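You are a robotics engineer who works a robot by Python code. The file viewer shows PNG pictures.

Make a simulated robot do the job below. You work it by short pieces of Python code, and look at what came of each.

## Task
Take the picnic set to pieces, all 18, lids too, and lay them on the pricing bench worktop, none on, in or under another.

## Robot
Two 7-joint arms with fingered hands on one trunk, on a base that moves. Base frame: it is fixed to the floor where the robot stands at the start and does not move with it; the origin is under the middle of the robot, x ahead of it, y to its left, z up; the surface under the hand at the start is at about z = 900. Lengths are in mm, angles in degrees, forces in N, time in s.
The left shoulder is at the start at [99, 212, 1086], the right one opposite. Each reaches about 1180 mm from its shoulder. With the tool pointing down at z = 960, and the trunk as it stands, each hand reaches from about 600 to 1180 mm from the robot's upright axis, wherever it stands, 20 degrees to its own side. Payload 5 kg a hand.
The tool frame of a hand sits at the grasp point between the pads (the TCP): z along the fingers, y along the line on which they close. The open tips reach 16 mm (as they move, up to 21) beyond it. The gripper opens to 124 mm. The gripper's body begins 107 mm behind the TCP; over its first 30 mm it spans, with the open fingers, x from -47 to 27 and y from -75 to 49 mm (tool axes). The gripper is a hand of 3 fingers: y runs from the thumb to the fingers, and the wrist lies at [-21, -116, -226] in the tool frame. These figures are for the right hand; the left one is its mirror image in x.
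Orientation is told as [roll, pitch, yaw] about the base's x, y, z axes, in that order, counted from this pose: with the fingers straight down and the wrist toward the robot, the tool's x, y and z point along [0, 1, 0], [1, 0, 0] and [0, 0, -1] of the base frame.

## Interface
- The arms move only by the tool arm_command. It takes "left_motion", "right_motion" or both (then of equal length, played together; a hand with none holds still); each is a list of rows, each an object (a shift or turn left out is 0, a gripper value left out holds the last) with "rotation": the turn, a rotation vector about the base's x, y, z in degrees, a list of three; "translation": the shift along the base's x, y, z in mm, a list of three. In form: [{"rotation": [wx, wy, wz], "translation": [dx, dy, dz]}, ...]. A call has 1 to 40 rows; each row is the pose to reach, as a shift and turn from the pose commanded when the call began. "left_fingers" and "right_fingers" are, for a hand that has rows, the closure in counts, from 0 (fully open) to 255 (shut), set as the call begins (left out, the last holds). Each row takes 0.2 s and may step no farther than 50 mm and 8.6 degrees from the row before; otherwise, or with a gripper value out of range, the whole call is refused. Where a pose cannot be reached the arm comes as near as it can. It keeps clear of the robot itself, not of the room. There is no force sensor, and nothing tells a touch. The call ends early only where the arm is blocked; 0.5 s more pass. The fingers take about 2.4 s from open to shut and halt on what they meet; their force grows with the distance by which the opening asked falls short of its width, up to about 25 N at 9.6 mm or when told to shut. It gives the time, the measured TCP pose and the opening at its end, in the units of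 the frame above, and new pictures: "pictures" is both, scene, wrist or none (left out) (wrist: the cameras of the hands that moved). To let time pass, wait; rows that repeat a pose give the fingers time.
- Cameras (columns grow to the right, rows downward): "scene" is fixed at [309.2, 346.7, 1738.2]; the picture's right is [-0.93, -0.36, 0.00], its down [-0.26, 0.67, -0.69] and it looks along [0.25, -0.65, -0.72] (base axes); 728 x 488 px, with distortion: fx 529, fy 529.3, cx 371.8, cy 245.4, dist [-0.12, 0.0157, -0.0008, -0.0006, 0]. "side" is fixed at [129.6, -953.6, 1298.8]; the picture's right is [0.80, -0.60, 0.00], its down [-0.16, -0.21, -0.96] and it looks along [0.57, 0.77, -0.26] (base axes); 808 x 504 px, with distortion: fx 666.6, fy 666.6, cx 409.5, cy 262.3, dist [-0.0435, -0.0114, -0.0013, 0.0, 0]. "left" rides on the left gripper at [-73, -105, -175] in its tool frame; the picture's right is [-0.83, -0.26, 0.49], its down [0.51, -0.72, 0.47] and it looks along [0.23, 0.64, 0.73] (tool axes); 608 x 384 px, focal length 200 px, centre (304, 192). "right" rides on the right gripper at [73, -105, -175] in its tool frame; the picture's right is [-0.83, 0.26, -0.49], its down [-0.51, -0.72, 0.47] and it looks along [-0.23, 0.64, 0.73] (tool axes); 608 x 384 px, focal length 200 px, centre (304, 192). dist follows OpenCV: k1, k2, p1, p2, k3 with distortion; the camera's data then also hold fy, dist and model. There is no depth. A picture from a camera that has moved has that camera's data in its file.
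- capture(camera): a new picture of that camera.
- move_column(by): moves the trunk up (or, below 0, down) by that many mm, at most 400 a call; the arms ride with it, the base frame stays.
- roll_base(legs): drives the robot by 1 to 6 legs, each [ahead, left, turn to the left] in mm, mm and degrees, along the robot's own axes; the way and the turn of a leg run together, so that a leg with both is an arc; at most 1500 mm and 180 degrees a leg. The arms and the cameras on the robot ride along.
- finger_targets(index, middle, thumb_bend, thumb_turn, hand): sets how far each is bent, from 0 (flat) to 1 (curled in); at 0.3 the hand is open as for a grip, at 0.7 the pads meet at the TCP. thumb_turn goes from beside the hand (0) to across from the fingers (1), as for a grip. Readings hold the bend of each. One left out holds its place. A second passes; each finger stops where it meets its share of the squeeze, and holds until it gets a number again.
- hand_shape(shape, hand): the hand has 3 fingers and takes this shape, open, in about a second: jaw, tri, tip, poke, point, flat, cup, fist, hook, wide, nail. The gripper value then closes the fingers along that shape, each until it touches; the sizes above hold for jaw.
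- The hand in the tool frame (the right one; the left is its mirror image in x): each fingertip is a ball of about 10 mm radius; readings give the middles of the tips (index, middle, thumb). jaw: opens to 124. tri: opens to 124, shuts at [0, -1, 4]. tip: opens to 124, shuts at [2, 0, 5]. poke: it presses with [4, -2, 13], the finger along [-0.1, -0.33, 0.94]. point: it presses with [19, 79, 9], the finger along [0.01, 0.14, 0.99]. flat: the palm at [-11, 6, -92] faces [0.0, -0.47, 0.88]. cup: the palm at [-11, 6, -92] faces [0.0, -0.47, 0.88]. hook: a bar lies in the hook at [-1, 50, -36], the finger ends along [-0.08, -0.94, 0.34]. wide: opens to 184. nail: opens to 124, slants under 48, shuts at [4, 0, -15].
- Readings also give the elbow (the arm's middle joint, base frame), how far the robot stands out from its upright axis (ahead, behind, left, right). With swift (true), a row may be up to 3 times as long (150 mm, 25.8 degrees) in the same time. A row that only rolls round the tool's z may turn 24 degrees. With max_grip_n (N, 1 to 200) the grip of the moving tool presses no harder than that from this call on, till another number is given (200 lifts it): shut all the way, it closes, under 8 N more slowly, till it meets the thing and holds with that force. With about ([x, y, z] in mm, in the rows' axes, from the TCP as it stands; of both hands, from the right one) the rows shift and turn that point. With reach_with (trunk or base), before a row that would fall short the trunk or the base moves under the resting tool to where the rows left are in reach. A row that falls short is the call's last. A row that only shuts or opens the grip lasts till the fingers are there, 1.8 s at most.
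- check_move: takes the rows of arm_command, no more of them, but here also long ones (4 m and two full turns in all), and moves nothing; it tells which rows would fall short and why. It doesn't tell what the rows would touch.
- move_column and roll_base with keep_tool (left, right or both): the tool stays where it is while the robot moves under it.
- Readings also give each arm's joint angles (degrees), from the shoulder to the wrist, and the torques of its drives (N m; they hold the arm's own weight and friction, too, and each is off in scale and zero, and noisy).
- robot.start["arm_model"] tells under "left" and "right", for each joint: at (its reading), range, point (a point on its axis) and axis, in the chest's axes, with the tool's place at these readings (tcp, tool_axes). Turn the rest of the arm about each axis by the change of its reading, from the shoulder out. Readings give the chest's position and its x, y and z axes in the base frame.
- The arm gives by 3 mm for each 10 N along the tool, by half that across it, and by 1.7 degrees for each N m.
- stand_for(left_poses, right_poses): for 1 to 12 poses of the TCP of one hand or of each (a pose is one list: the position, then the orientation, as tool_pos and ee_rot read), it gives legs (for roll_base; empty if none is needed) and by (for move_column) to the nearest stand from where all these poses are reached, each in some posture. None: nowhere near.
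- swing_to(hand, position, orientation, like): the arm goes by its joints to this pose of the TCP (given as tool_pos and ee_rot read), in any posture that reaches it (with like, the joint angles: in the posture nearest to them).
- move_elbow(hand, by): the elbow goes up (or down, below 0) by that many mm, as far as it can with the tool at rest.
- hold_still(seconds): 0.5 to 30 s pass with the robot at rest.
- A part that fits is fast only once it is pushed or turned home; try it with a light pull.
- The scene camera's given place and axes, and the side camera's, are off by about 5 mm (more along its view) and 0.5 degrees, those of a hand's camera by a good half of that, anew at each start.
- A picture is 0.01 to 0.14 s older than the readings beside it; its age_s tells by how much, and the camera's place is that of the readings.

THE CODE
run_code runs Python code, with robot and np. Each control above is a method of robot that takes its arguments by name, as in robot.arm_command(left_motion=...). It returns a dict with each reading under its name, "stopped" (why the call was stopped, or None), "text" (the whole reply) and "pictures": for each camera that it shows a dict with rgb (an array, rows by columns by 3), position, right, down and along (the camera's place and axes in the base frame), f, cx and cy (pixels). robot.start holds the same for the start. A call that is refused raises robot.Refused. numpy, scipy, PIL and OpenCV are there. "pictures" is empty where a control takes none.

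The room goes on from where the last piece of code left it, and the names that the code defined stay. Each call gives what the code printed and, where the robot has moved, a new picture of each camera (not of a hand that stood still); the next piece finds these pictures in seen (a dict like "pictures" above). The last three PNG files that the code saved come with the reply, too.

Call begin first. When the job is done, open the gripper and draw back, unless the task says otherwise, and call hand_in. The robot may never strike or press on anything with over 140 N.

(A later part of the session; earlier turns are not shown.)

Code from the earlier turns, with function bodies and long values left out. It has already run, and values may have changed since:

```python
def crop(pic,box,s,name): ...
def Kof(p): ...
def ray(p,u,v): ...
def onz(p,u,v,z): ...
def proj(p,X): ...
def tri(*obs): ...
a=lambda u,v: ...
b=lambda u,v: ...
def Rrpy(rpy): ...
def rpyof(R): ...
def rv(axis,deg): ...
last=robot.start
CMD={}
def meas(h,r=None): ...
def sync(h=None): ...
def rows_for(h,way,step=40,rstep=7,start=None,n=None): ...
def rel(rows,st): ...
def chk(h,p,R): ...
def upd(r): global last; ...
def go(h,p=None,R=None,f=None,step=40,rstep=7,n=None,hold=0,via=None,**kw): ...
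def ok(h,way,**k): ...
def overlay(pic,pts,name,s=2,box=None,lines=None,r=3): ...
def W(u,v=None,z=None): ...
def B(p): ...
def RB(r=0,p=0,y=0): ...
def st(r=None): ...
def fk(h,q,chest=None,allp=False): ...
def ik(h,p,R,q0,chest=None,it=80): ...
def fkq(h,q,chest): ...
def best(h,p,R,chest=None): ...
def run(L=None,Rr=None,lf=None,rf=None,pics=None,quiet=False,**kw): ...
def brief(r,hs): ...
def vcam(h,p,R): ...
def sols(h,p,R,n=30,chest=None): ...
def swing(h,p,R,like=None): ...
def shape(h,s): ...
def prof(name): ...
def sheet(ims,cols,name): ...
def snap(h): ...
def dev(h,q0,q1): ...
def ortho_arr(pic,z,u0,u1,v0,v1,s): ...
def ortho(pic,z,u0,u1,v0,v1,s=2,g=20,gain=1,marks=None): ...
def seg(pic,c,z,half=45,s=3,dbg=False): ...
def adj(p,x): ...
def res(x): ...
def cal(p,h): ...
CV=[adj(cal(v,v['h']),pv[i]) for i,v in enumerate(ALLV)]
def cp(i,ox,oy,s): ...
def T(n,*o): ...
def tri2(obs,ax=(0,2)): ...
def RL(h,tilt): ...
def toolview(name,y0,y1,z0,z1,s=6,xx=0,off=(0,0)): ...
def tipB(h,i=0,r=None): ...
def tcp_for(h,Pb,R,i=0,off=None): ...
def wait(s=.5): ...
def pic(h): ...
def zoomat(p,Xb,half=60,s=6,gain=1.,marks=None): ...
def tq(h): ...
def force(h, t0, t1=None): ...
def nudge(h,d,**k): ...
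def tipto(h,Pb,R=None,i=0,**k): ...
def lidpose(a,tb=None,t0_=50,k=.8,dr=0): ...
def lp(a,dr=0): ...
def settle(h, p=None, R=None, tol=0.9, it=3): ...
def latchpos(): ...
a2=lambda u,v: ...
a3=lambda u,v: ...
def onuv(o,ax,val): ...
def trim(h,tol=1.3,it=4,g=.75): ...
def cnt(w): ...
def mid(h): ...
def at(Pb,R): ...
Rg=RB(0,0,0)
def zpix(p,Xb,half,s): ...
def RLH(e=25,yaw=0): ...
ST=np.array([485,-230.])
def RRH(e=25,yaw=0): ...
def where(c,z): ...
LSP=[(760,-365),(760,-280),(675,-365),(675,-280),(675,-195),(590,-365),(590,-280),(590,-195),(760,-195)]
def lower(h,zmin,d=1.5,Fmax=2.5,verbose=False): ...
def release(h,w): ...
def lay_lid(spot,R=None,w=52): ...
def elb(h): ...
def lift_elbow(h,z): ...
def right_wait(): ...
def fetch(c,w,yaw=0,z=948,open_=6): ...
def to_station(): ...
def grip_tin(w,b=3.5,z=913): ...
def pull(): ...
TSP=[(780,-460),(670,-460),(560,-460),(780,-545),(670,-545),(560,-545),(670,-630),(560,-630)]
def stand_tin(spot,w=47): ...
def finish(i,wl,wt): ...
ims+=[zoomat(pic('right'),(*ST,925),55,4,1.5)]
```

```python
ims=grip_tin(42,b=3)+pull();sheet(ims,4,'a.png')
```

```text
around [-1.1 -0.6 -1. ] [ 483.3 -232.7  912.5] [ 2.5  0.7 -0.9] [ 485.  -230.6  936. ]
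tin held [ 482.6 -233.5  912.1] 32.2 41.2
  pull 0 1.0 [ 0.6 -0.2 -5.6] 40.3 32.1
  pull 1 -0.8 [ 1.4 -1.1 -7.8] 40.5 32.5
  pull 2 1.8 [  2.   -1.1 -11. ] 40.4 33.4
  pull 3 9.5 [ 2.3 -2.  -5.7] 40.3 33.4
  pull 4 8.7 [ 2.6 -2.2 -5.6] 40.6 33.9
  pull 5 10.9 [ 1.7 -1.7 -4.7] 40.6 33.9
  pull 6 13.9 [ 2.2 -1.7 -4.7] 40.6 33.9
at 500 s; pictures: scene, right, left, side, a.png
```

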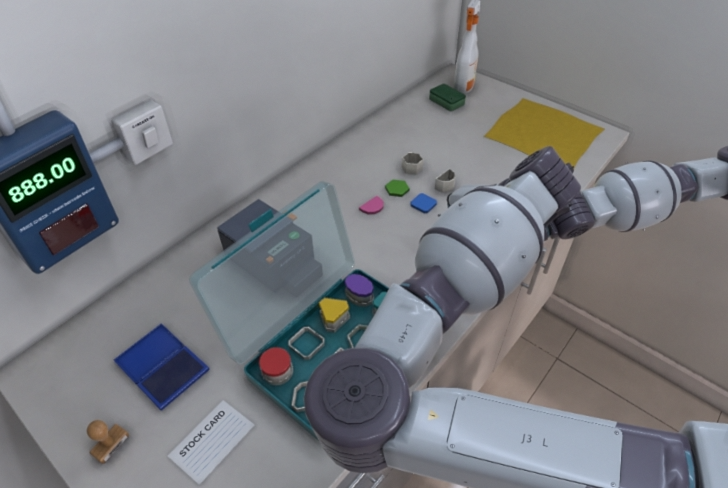

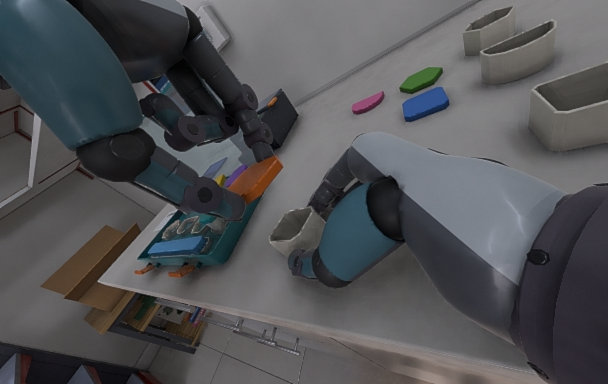

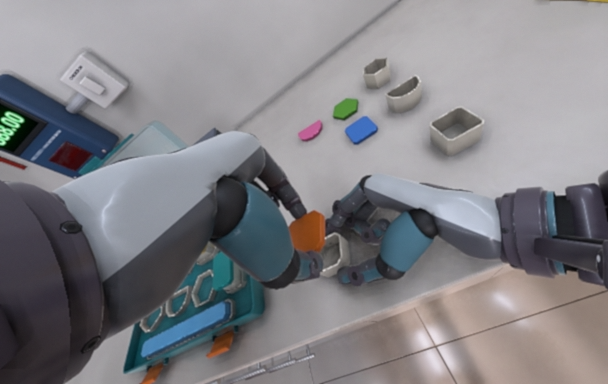

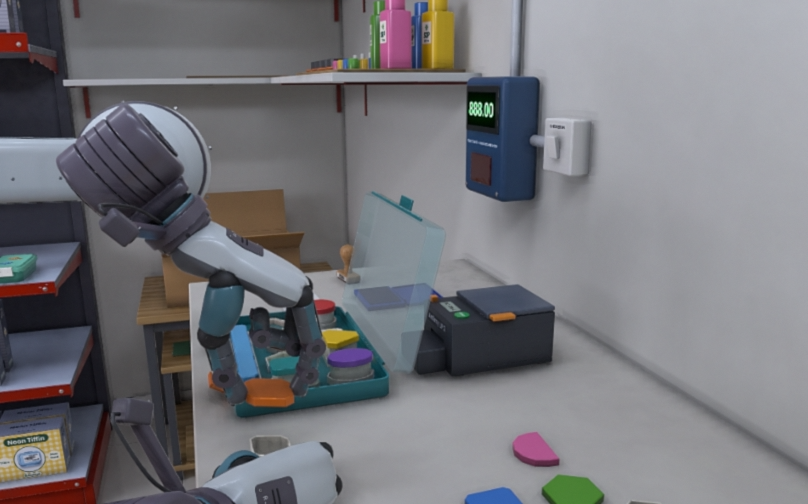

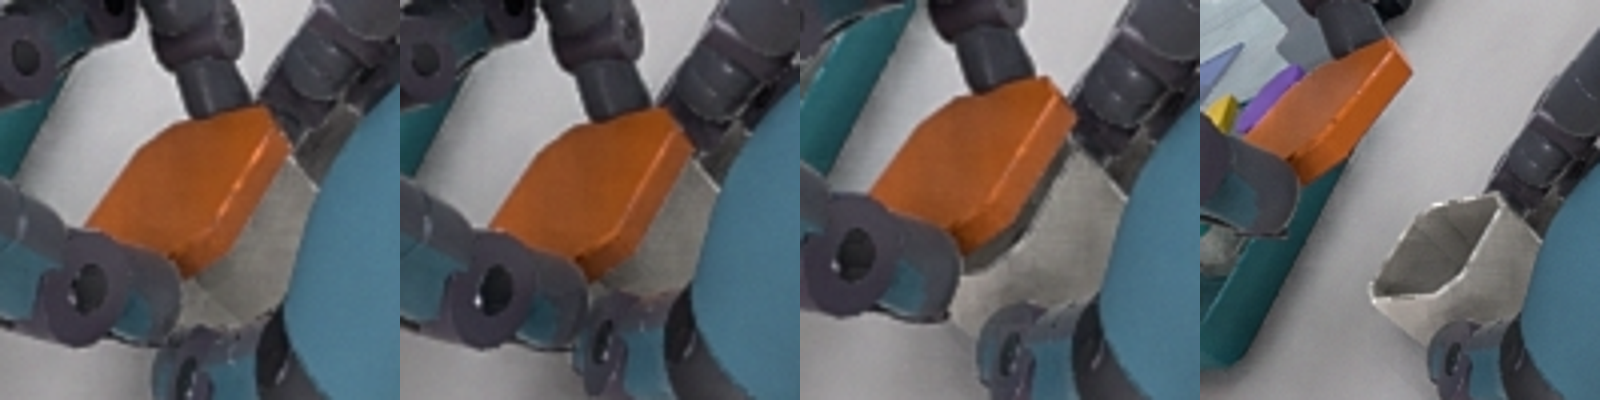

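```python
ims=finish(3,46,42)
ims+=fetch((608.8,169.3),54,open_=7)
to_station()
ims+=[zoomat(pic('right'),(*ST,925),55,4,1.5)];sheet(ims,3,'a.png');st()
```

```text
lid down [ 674.5 -282.5  912.2] [0.9 0.  3.9]
  !! left pos err [-3.9  2.4  1.6]
  !! right pos err [ 1.4  2.4 -3.3]
  !! right pos err [-4.4 -1.8  1.7]
  !! right pos err [-4.6 -2.4  2.5]
  !! right pos err [-3.  -2.5  3. ]
  !! right pos err [-3.4 -2.   2.2]
  !! right pos err [-3.7 -2.2  3.1]
tin down [ 776.  -547.1  912.2] [ 1.5  0.4 -1.2] elbow [ 228.3 -725.6 1065.7]
  !! right pos err [-3.6 -2.2  3.1]
  !! right pos err [-0.8 -4.5  0.7]
  !! right pos err [-2.6 -3.4  3.5]
  !! right pos err [-4.2 -0.9 -0.5]
above [ 0.2 -0.  -0.4] [650.4 169.  964.5] [568.1 168.9 965.5] 61.8
down [609.8 169.  947. ] [-0.1 -0.5 -0.7]
shut [608.9 169.5 947.5] 46.3 [[0.3, 32.1, 5.1], [12.4, -3.8, -66.1], [0.0, -34.9, 4.1]]
lifted 46.0
station [ 483.1 -229.9  935.4] [0.2 0.9 2.3] 45.8
left B [ 484.5 -230.1  940. ] rpy [ 0.3 -0.1 -0.1] w 45.8 q [107.9, 28.2, -84.8, 121.7, 44.4, -95.8, 88.8] elb [ 354.7  230.1 1129.2]
right B [ 482.2 -335.5  946.3] rpy [65.4  0.1  0.1] w 54.2 q [89.3, 76.2, -83.0, 122.2, 96.2, -5.3, 49.6] elb [  59.  -842.9 1143.1]
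at 557 s; pictures: scene, right, left, side, a.png
```

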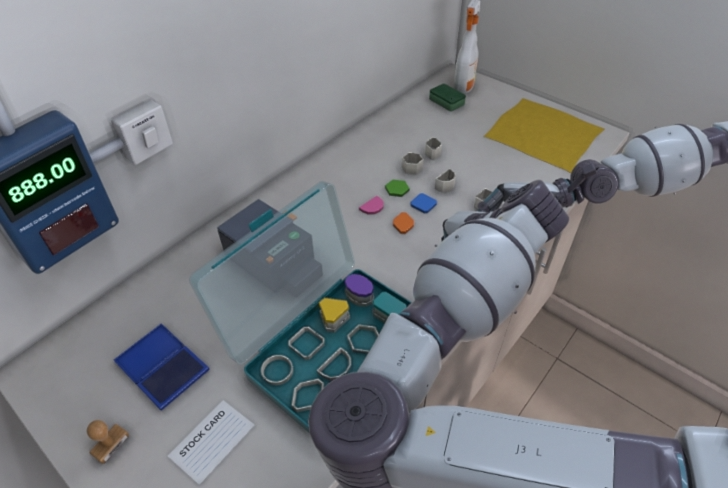

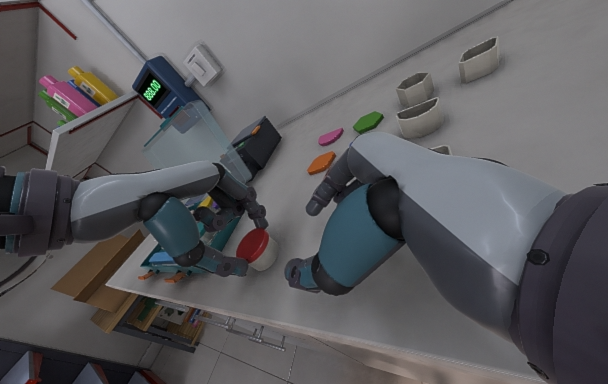

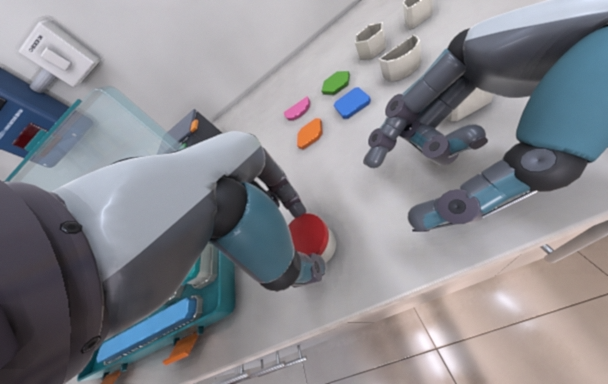

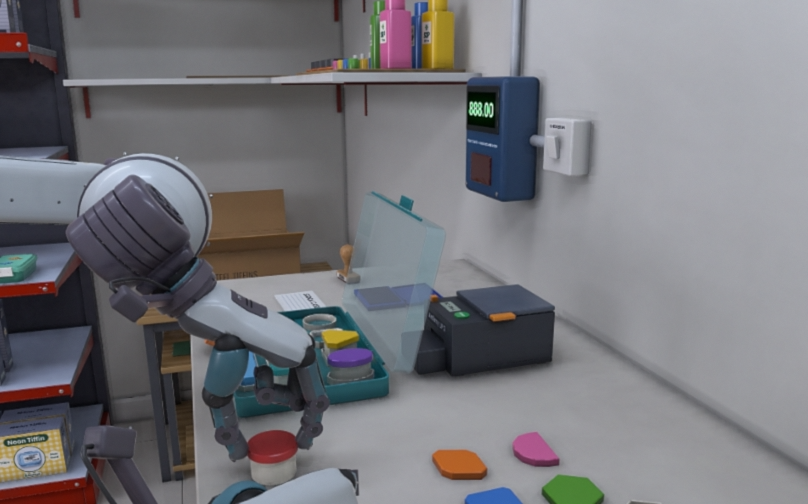

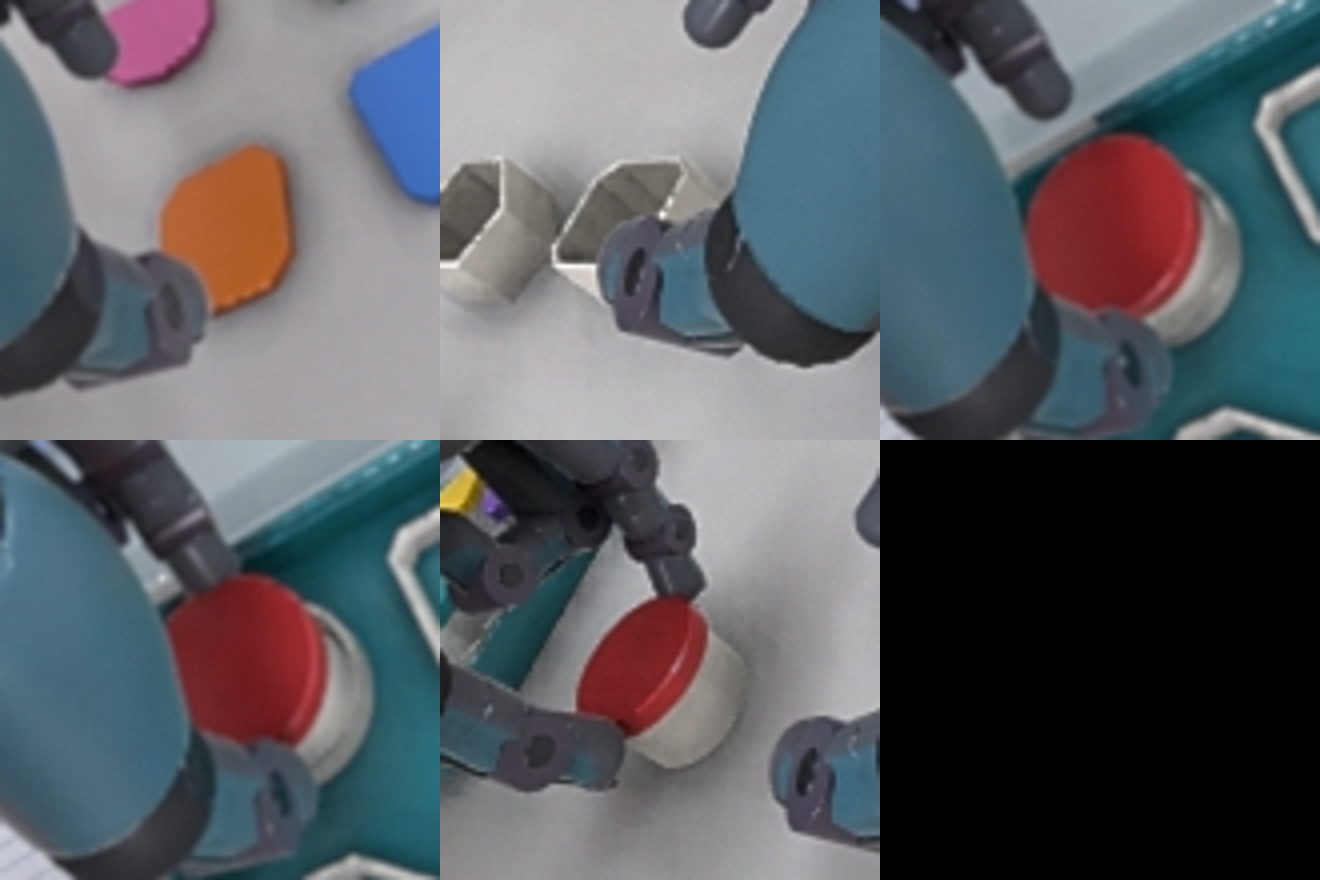

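```python
def pull(Fm=19):
    m=mid('left');w0=last['left_width'];ims=[]
    go('left',f=255,max_grip_n=20,hold=1,quiet=True);t0=tq('left');g0=mid('left')[2]-mid('right')[2]
    for i in range(9):
        nudge('left',(0,0,2.5),n=1);F=force('left',t0);gap=mid('left')[2]-mid('right')[2]-g0
        print('  pull',i,round(gap,1),F,last['left_width'],last['right_width'])
        if F[2]<-Fm or last['left_width']<w0-6: raise RuntimeError('pull')
        if gap>11:break
    ims+=[zoomat(pic('right'),(m[0],m[1],930),50,4,1.5)]
    nudge('left',(0,0,50),step=15,max_grip_n=12)
    ims+=[zoomat(pic('right'),(m[0],m[1],955),66,400/132,1.5)]
    return ims
sync('right')
ims=grip_tin(49,b=2.5)+pull();sheet(ims,4,'a.png')
```

```text
around [ 0.7 -0.1  0.9] [ 484.1 -232.4  913.6] [ 1.2 -1.8 -2.3] [ 482.9 -229.7  935.9]
tin held [ 483.6 -233.3  913. ] 36.1 45.8
  pull 0 0.7 [ 0.6  0.3 -2.8] 45.1 35.9
  pull 1 0.8 [ 0.7  0.  -5.4] 44.7 35.9
  pull 2 0.4 [ 2.  -1.6 -9.2] 44.6 35.6
  pull 3 9.1 [ 2.3 -3.  -4.3] 44.5 35.0
  pull 4 12.7 [ 1.9 -3.3 -5. ] 44.5 35.0
at 568 s; pictures: scene, right, left, side, a.png
```

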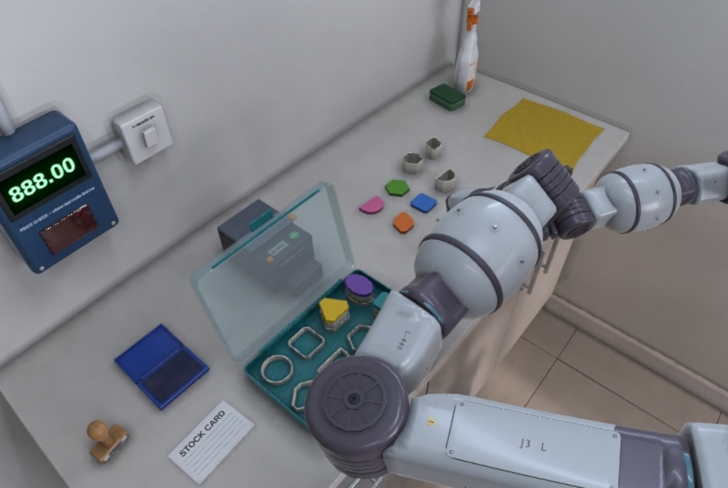

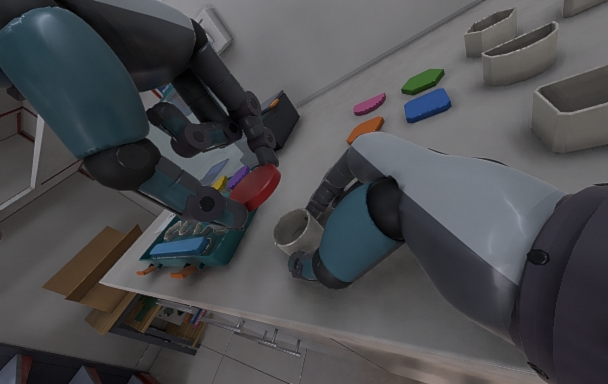

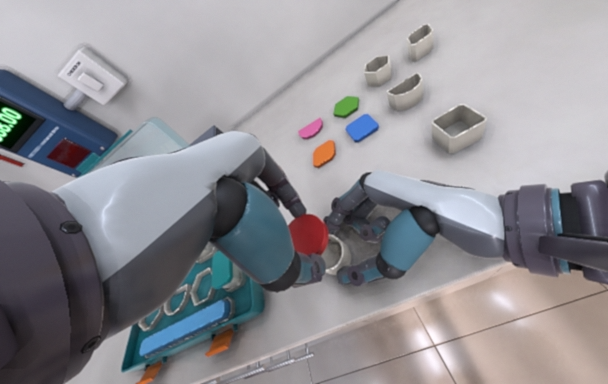

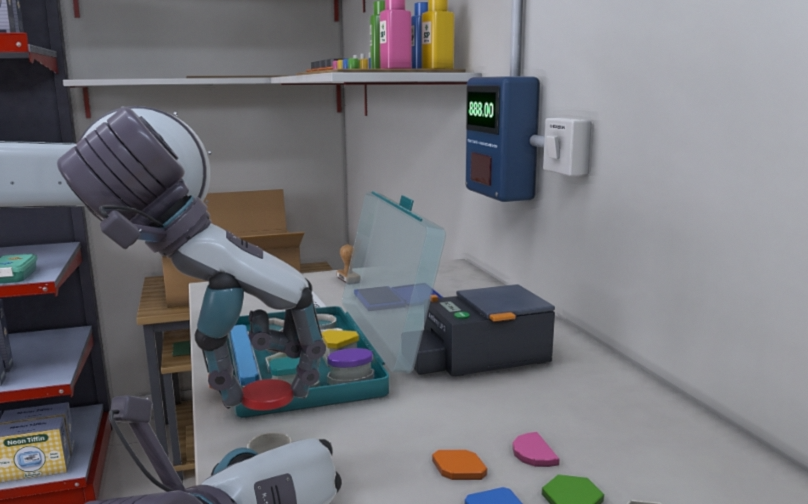

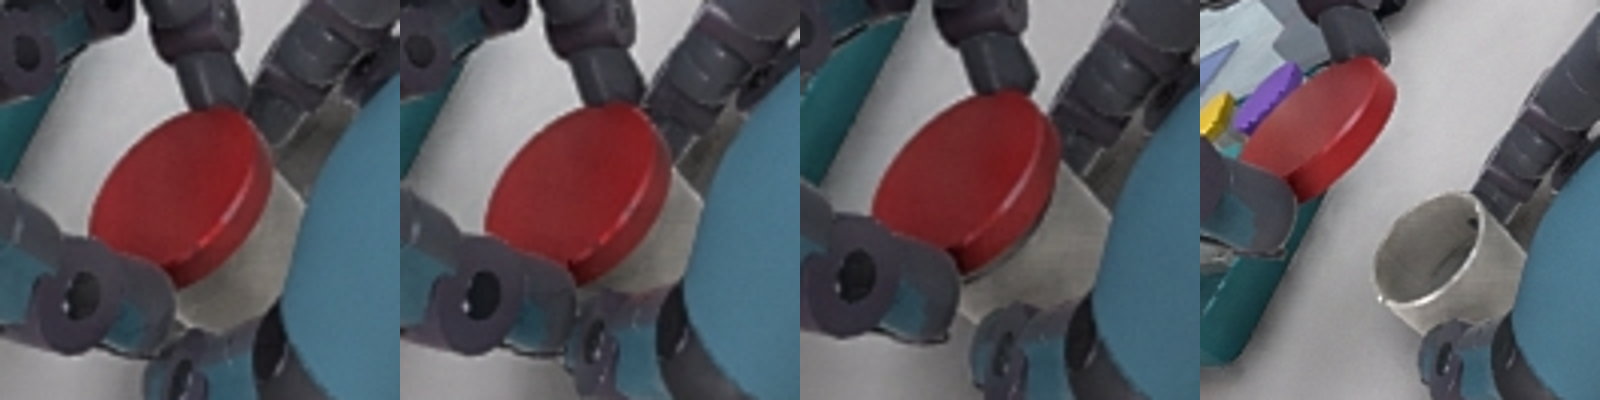

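```python
for i in (3,5,6):
    X,ar,A,m=seg(CV[i],(609,21),947.5);rows=np.where(m.any(1))[0];print(X,609+45-rows[0]/3,609+45-(rows[-1]+1)/3,'apex',m[rows[0]+4].sum()/3,21+45-np.where(m[rows[0]+4])[0].mean()/3)
def stand_tin(spot,w=47):
    R=CMD['right'][1]
    nudge('right',(0,0,55),step=18,max_grip_n=12)
    go('right',at((*spot,968),R),R,via=[(at((490,spot[1],968),R),R)],step=35,quiet=True)
    if elb('right')[2]<1100: lift_elbow('right',1130)
    go('right',at((*spot,921),R),R,step=12,hold=2,quiet=True);trim('right',tol=2,it=2)
    print('tin down',*lower('right',908.5,Fmax=2),'elbow',elb('right'))
    release('right',w+11)
    nudge('right',(0,-52,22),step=15)
    nudge('right',(0,0,45),step=25)
ims=finish(4,52,47)
ims+=fetch((612.3,21.5),50,open_=7)
to_station()
ims+=[zoomat(pic('right'),(*ST,925),55,4,1.5)];sheet(ims,3,'a.png');st()
```

```text
[608.9  21.4 947.5] 638.3333333333334 587.6666666666666 apex 14.333333333333334 21.333333333333336
[609.1  21.  947.5] 638.3333333333334 587.3333333333334 apex 15.333333333333334 20.5
[609.1  21.  947.5] 638.6666666666666 587.6666666666666 apex 15.333333333333334 21.166666666666664
  !! left pos err [-2.1  0.8  4.2]
lid down [ 671.7 -194.4  913.2] [0.8 0.9 7.7]
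  !! left pos err [-1.3 -0.8  4.5]
  !! left pos err [-1.7 -1.2  4.4]
  !! left pos err [-1.7 -1.2  4.4]
  !! left pos err [-1.7 -1.2  4.4]
  !! left pos err [-0.2  1.9 -4.1]
tin down [ 668.8 -544.   914.6] [1.5 0.3 2.1] elbow [ 123.3 -796.5 1065.4]
  !! left pos err [ 1.3 -3.1 -4.4]
  !! left pos err [ 1.3 -3.1 -2.9]
above [-0.4 -0.2  0.7] [651.   21.8 966.2] [571.8  21.9 967.6] 59.5
down [611.6  23.2 949.5] [ 0.8  0.4 -0. ]
shut [612.2  22.  948.7] 44.6 [[-0.6, 31.1, 5.3], [12.6, -6.0, -67.0], [0.2, -31.6, 3.5]]
lifted 44.1
station [ 484.5 -231.7  932. ] [ 0.6 -0.3 -0.3] 0.0
left B [ 485.8 -229.9  936.9] rpy [-0.   0.2 -0. ] w 0.0 q [107.6, 28.3, -84.8, 121.5, 44.2, -95.3, 88.8] elb [ 352.4  232.3 1126.7]
right B [ 488.2 -335.6  948.1] rpy [65.2 -0.1  0. ] w 60.5 q [93.4, 75.9, -87.1, 121.6, 98.7, -4.6, 47.7] elb [  63.4 -840.  1148.2]
at 631 s; pictures: scene, right, left, side, a.png
```

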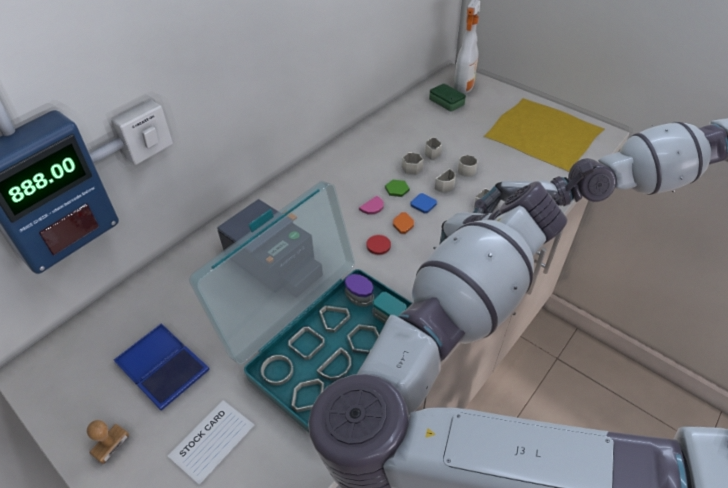

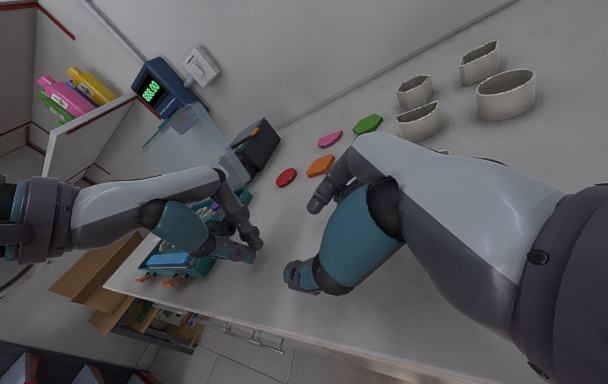

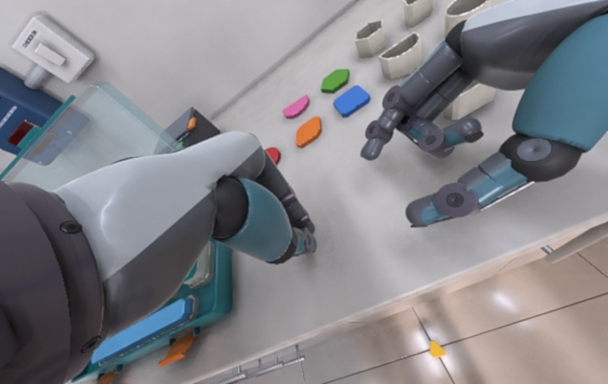

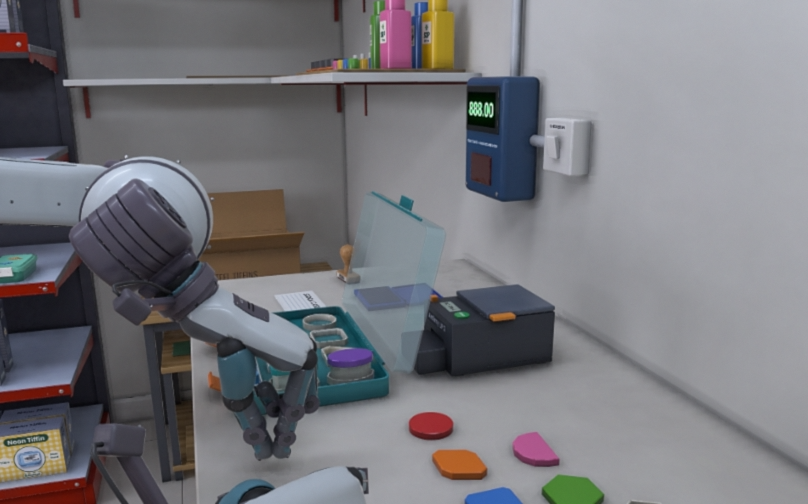

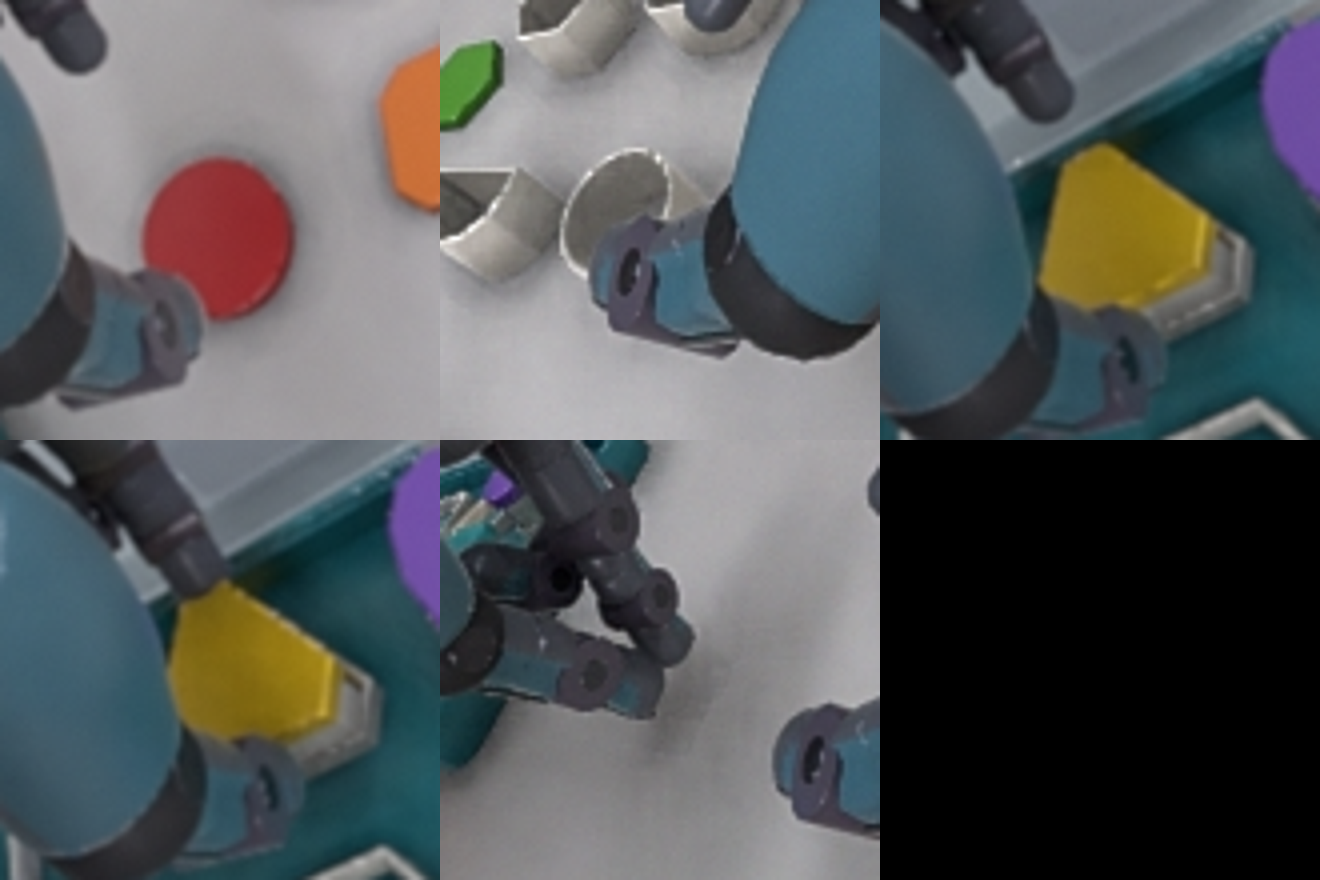

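```python
p0=seen['left'];print('floor pos',B(onz(cal(p0,'left'),437,350,30)))
nudge('left',(0,0,110),step=25);sync()
go('left',W(420,-100,1060),RB(0,20,0),f=cnt(60),hold=2);wait(.6)
pl=pic('left');Y0=B(onz(cal(p0,'left'),437,350,30))
sheet([zoomat(cal(p0,'left'),Y0,30,10),zoomat(pl,Y0,30,10)],2,'a.png');st()
print(last['robot x, y, heading'],B([*last['robot x, y, heading'][:2],0]),last['trunk travel left (down, up)'])
```

```text
floor pos [ 299.8 -240.8   30. ]
left B[ 419.  -100.9 1062.1] [-0.  19.8  0.2] w=61.8 |  t 636.1 
left B [ 419.2 -101.2 1062. ] rpy [-0.  19.8  0.2] w 61.8 q [116.4, 43.1, -73.3, 125.2, 79.7, -100.5, 79.0] elb [ 294.8  340.3 1207.2]
right B [ 488.1 -335.5  948.2] rpy [65.2 -0.2  0. ] w 60.5 q [93.2, 75.8, -87.1, 121.5, 99.0, -4.6, 47.4] elb [  66.  -842.2 1149.2]
[-201.6, -120.5, -18.0] [-153.6 -177.7    0. ] [-408.0, 155.0]
at 637 s; pictures: scene, left, side, a.png
```

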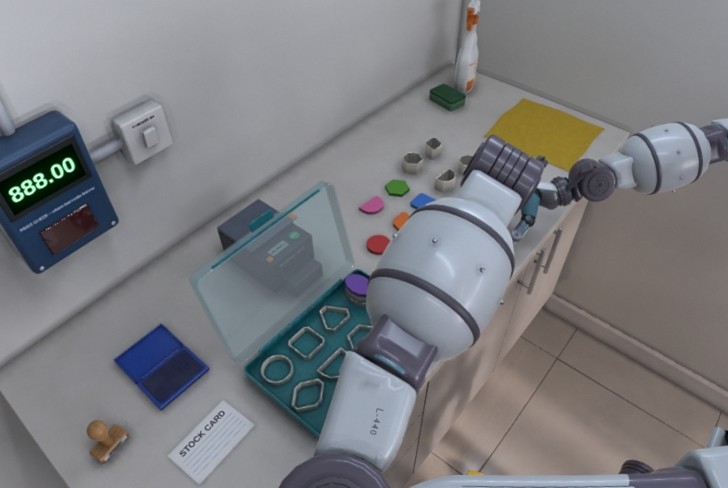

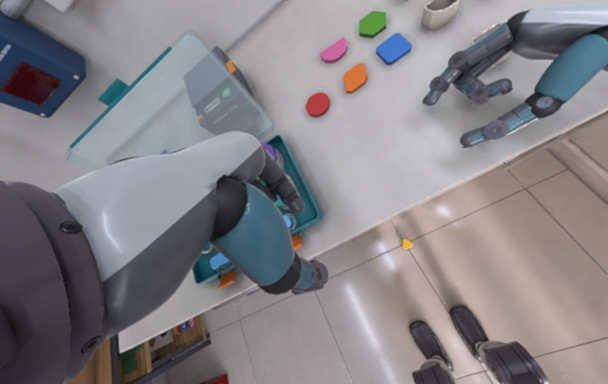

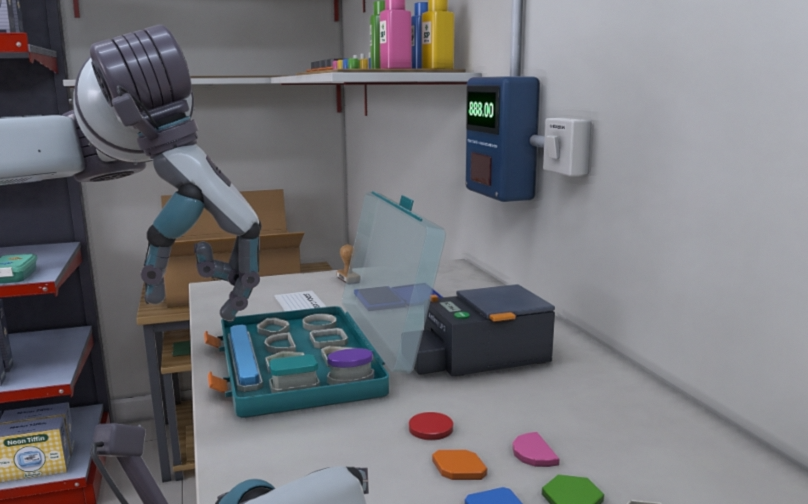

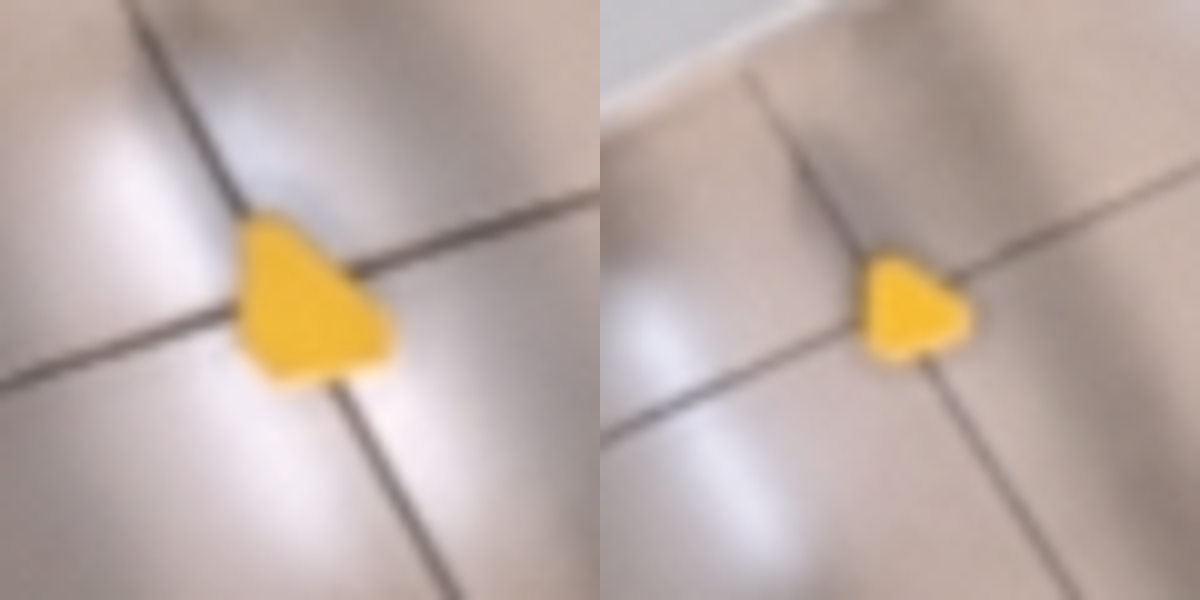

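```python
def to_station():
    p0=mid('left');R=CMD['left'][1];w0=last['left_width']
    for P_,R_ in (((535,p0[1],1005),R),((525,-160,1000),R),((520,-215,960),R),((505,-225,955),Rg)):
        go('left',at(P_,R_),R_,step=25,rstep=6,quiet=True)
        if last['left_width']<w0-4: raise RuntimeError('grip changed %s at %s'%(last['left_width'],P_))
    go('left',at((*ST,939),Rg),Rg,step=12,hold=2,quiet=True);trim('left')
    print('station',*lower('left',928,Fmax=1.8),last['left_width'])
def regrip(w,z=935.):
    m=mid('left');release('left',w+7)
    go('left',at((m[0],m[1],z),Rg),Rg,hold=2,quiet=True);print('regrip',trim('left',tol=1.1),mid('left'))
    go('left',f=255,hold=3,quiet=True,max_grip_n=14);print(mid('left'),last['left_width'])
sync()
R9=RB(0,0,-90)
print(ok('left',[(at((533,-53,1030),R9),R9),(at((533,-53,946),R9),R9),(at((609,-53,1000),R9),R9),(at((609,-53,946),R9),R9),(at((535,-53,1005),R9),R9),(at((520,-215,960),R9),R9),(at((505,-225,955),Rg),Rg)]))
ims=fetch((532.7,-53.3),38,yaw=-90,z=945.5,open_=8)
to_station()
ims+=[zoomat(pic('right'),(*ST,925),55,4,1.5)];sheet(ims,3,'a.png');st()
```

```text
(True, 'every row is in reach')
above [-0.6  0.3  0.2] [531.1 -87.2 965. ] [533.3 -19.  967. ] 47.8
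down [533.5 -51.2 945.5] [-0.1 -0.5 -0.1]
shut [533.  -50.  946.1] 33.1 [[-0.9, 24.6, 4.8], [12.5, -5.3, -68.3], [0.1, -28.0, 2.8]]
lifted 33.1
  !! left pos err [1.4 3.7 1.5]
station [ 484.  -230.1  934.4] [-0.4  0.1  2.8] 32.5
left B [ 485.9 -229.6  938.5] rpy [0.  0.  0.1] w 32.5 q [100.0, 27.2, -76.6, 121.7, 39.8, -100.5, 83.3] elb [ 342.2  224.6 1075.1]
right B [ 488.1 -335.6  948.2] rpy [65.2 -0.2  0. ] w 60.5 q [93.6, 75.9, -87.3, 121.6, 98.6, -4.6, 47.8] elb [  65.1 -838.9 1148.6]
at 661 s; pictures: scene, left, side, a.png
```

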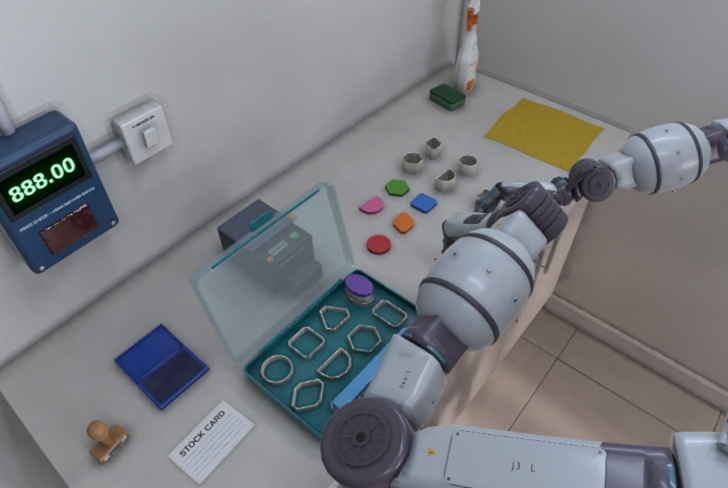

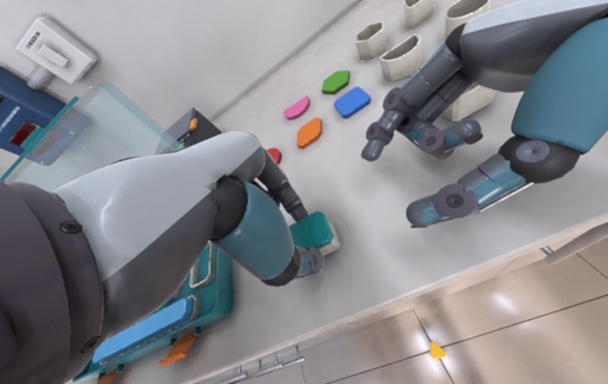

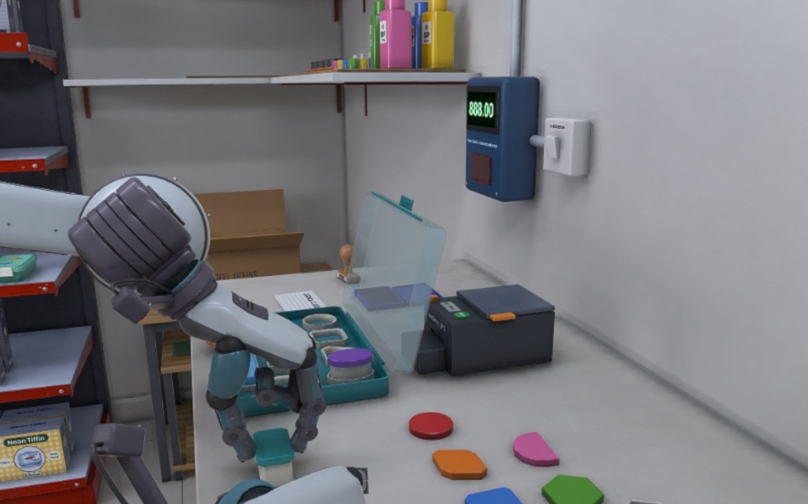

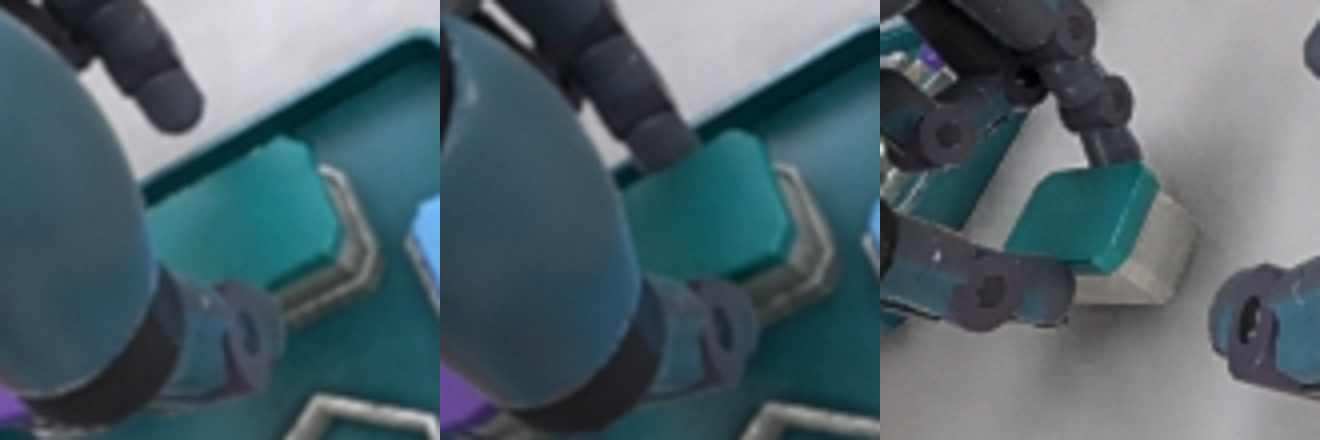

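```python
sync('right')
ims=grip_tin(34,b=5.5)+pull();sheet(ims,4,'a.png')
```

```text
!! right pos err [-3.5  2.5 -1.8]
around [-1.7 -0.1  0. ] [ 482.7 -235.3  913.1] [ 1.9 -1.9 -3.6] [ 483.5 -228.7  934.2]
tin held [ 483.9 -236.   913.5] 23.8 34.5
  pull 0 0.6 [ 0.9 -0.1 -2.9] 32.7 23.8
  pull 1 2.1 [ 1.1 -0.9 -6.5] 32.9 23.8
  pull 2 2.5 [ 1.3 -1.  -9.2] 32.8 23.8
  pull 3 5.9 [ 1.1 -1.3 -6.1] 32.3 23.8
  pull 4 9.0 [ 2.  -2.3 -5.1] 32.3 23.6
  pull 5 11.4 [ 1.8 -1.9 -4.5] 32.3 23.6
at 675 s; pictures: scene, right, left, side, a.png
```

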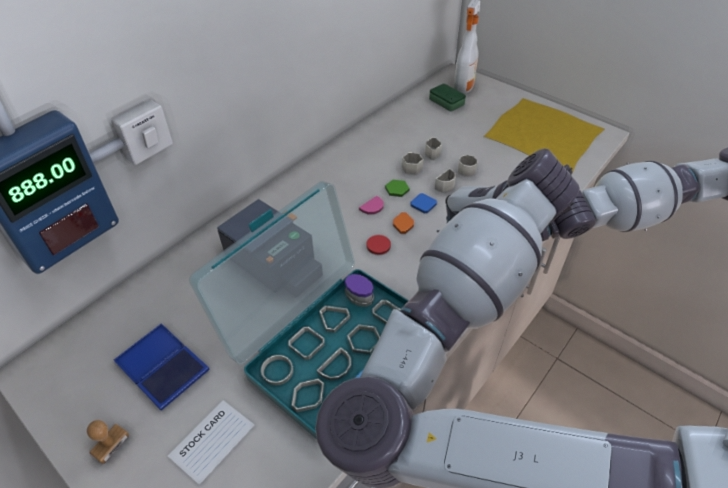

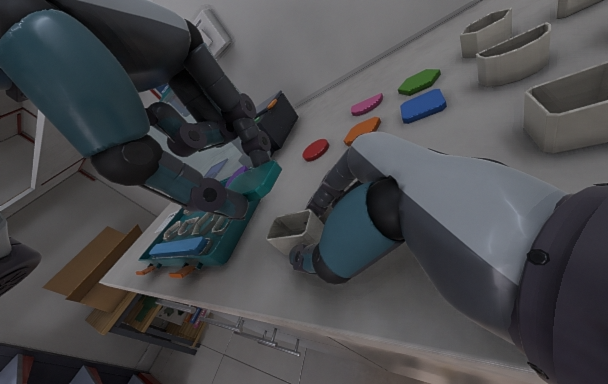

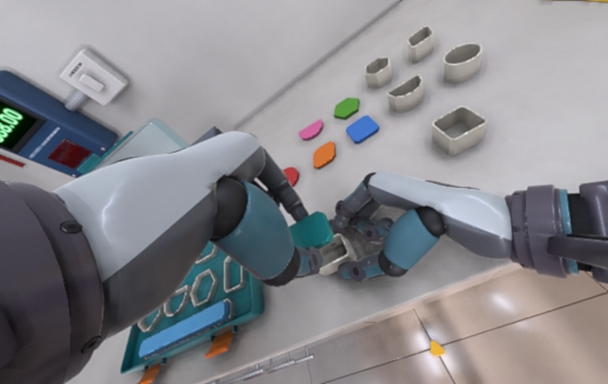

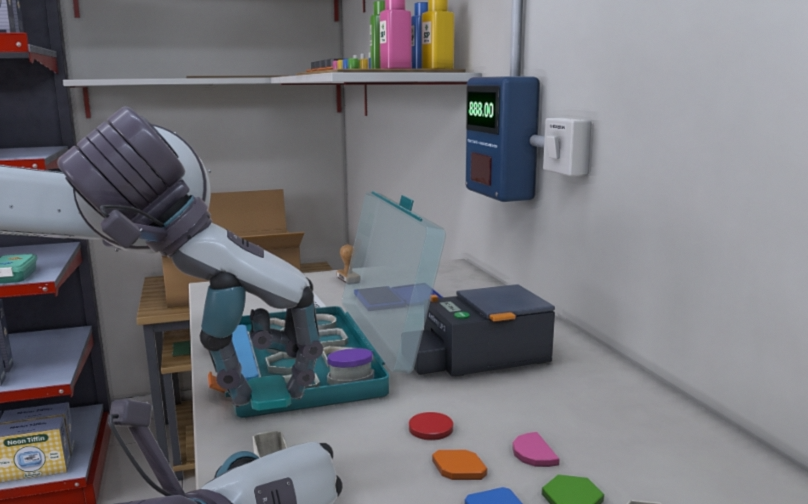

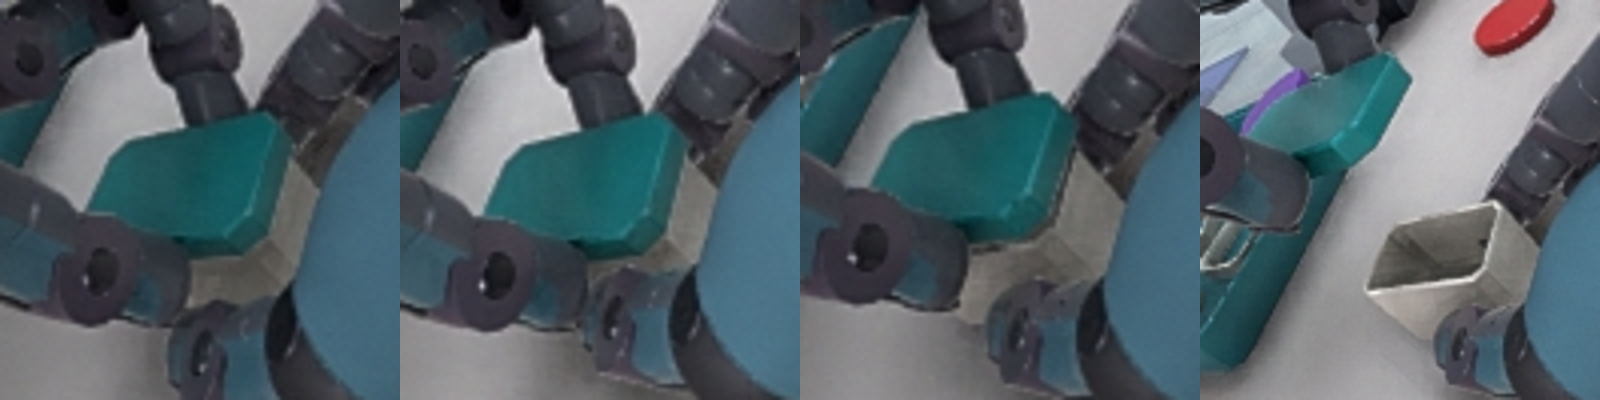

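```python
def finish2(i,wl,wt,lspot=None,tspot=None):
    lspot=lspot or LSP[i];tspot=tspot or TSP[i]
    go('left',at((560,-165,985),Rg),Rg,step=25,quiet=True)
    stand_tin(tspot,wt)
    ims=[zoomat(pic('right'),(*tspot,915),55,4,1.4)]
    if last['left_width']<wl-12: raise RuntimeError('lid lost')
    lay_lid(lspot,w=wl);sync('left')
    ims+=[zoomat(pic('left'),(*lspot,905),55,4)]
    go('left',at((500,-20,1060),Rg),Rg,via=[(at((560,-190,1050),Rg),Rg)],quiet=True)
    lift_elbow('left',1210)
    return ims
ims=finish2(5,38,33,tspot=(560,-552))
right_wait();sync()
ims+=fetch((608.8,-53.4),42,yaw=-90,z=945.5,open_=8)
to_station()
ims+=[zoomat(pic('right'),(*ST,925),55,4,1.5)];sheet(ims,3,'a.png');st()
```

```text
!! right pos err [-3.9 -0.1  1.2]
tin down [ 558.  -550.9  912.2] [0.5 0.7 2.2] elbow [  16.9 -839.6 1081.2]
lid down [ 589.4 -366.2  912.3] [-0.1 -0.6  4.1]
  !! left pos err [ 2.3  3.9 -5.1]
above [0.6 0.3 0.6] [609.5 -88.2 965.6] [610.  -17.5 967.3] 52.6
down [610.  -52.3 945.8] [-0.4 -0.  -0.2]
shut [609.6 -52.1 946.5] 37.7 [[-0.9, 27.4, 5.2], [13.8, -4.1, -68.6], [0.6, -30.1, 2.7]]
lifted 37.7
station [ 482.5 -232.4  933.1] [-0.7  0.1  4. ] 36.7
left B [ 483.9 -231.7  937.4] rpy [0.2 0.1 0.1] w 36.7 q [106.4, 27.9, -83.4, 121.6, 43.6, -96.7, 88.0] elb [ 354.2  229.4 1122.5]
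right B [ 484.3 -334.7  946.8] rpy [65.1  0.1  0. ] w 46.4 q [90.5, 76.0, -83.8, 122.0, 94.4, -5.8, 51.8] elb [  59.8 -840.  1147.3]
at 736 s; pictures: scene, right, left, side, a.png
```

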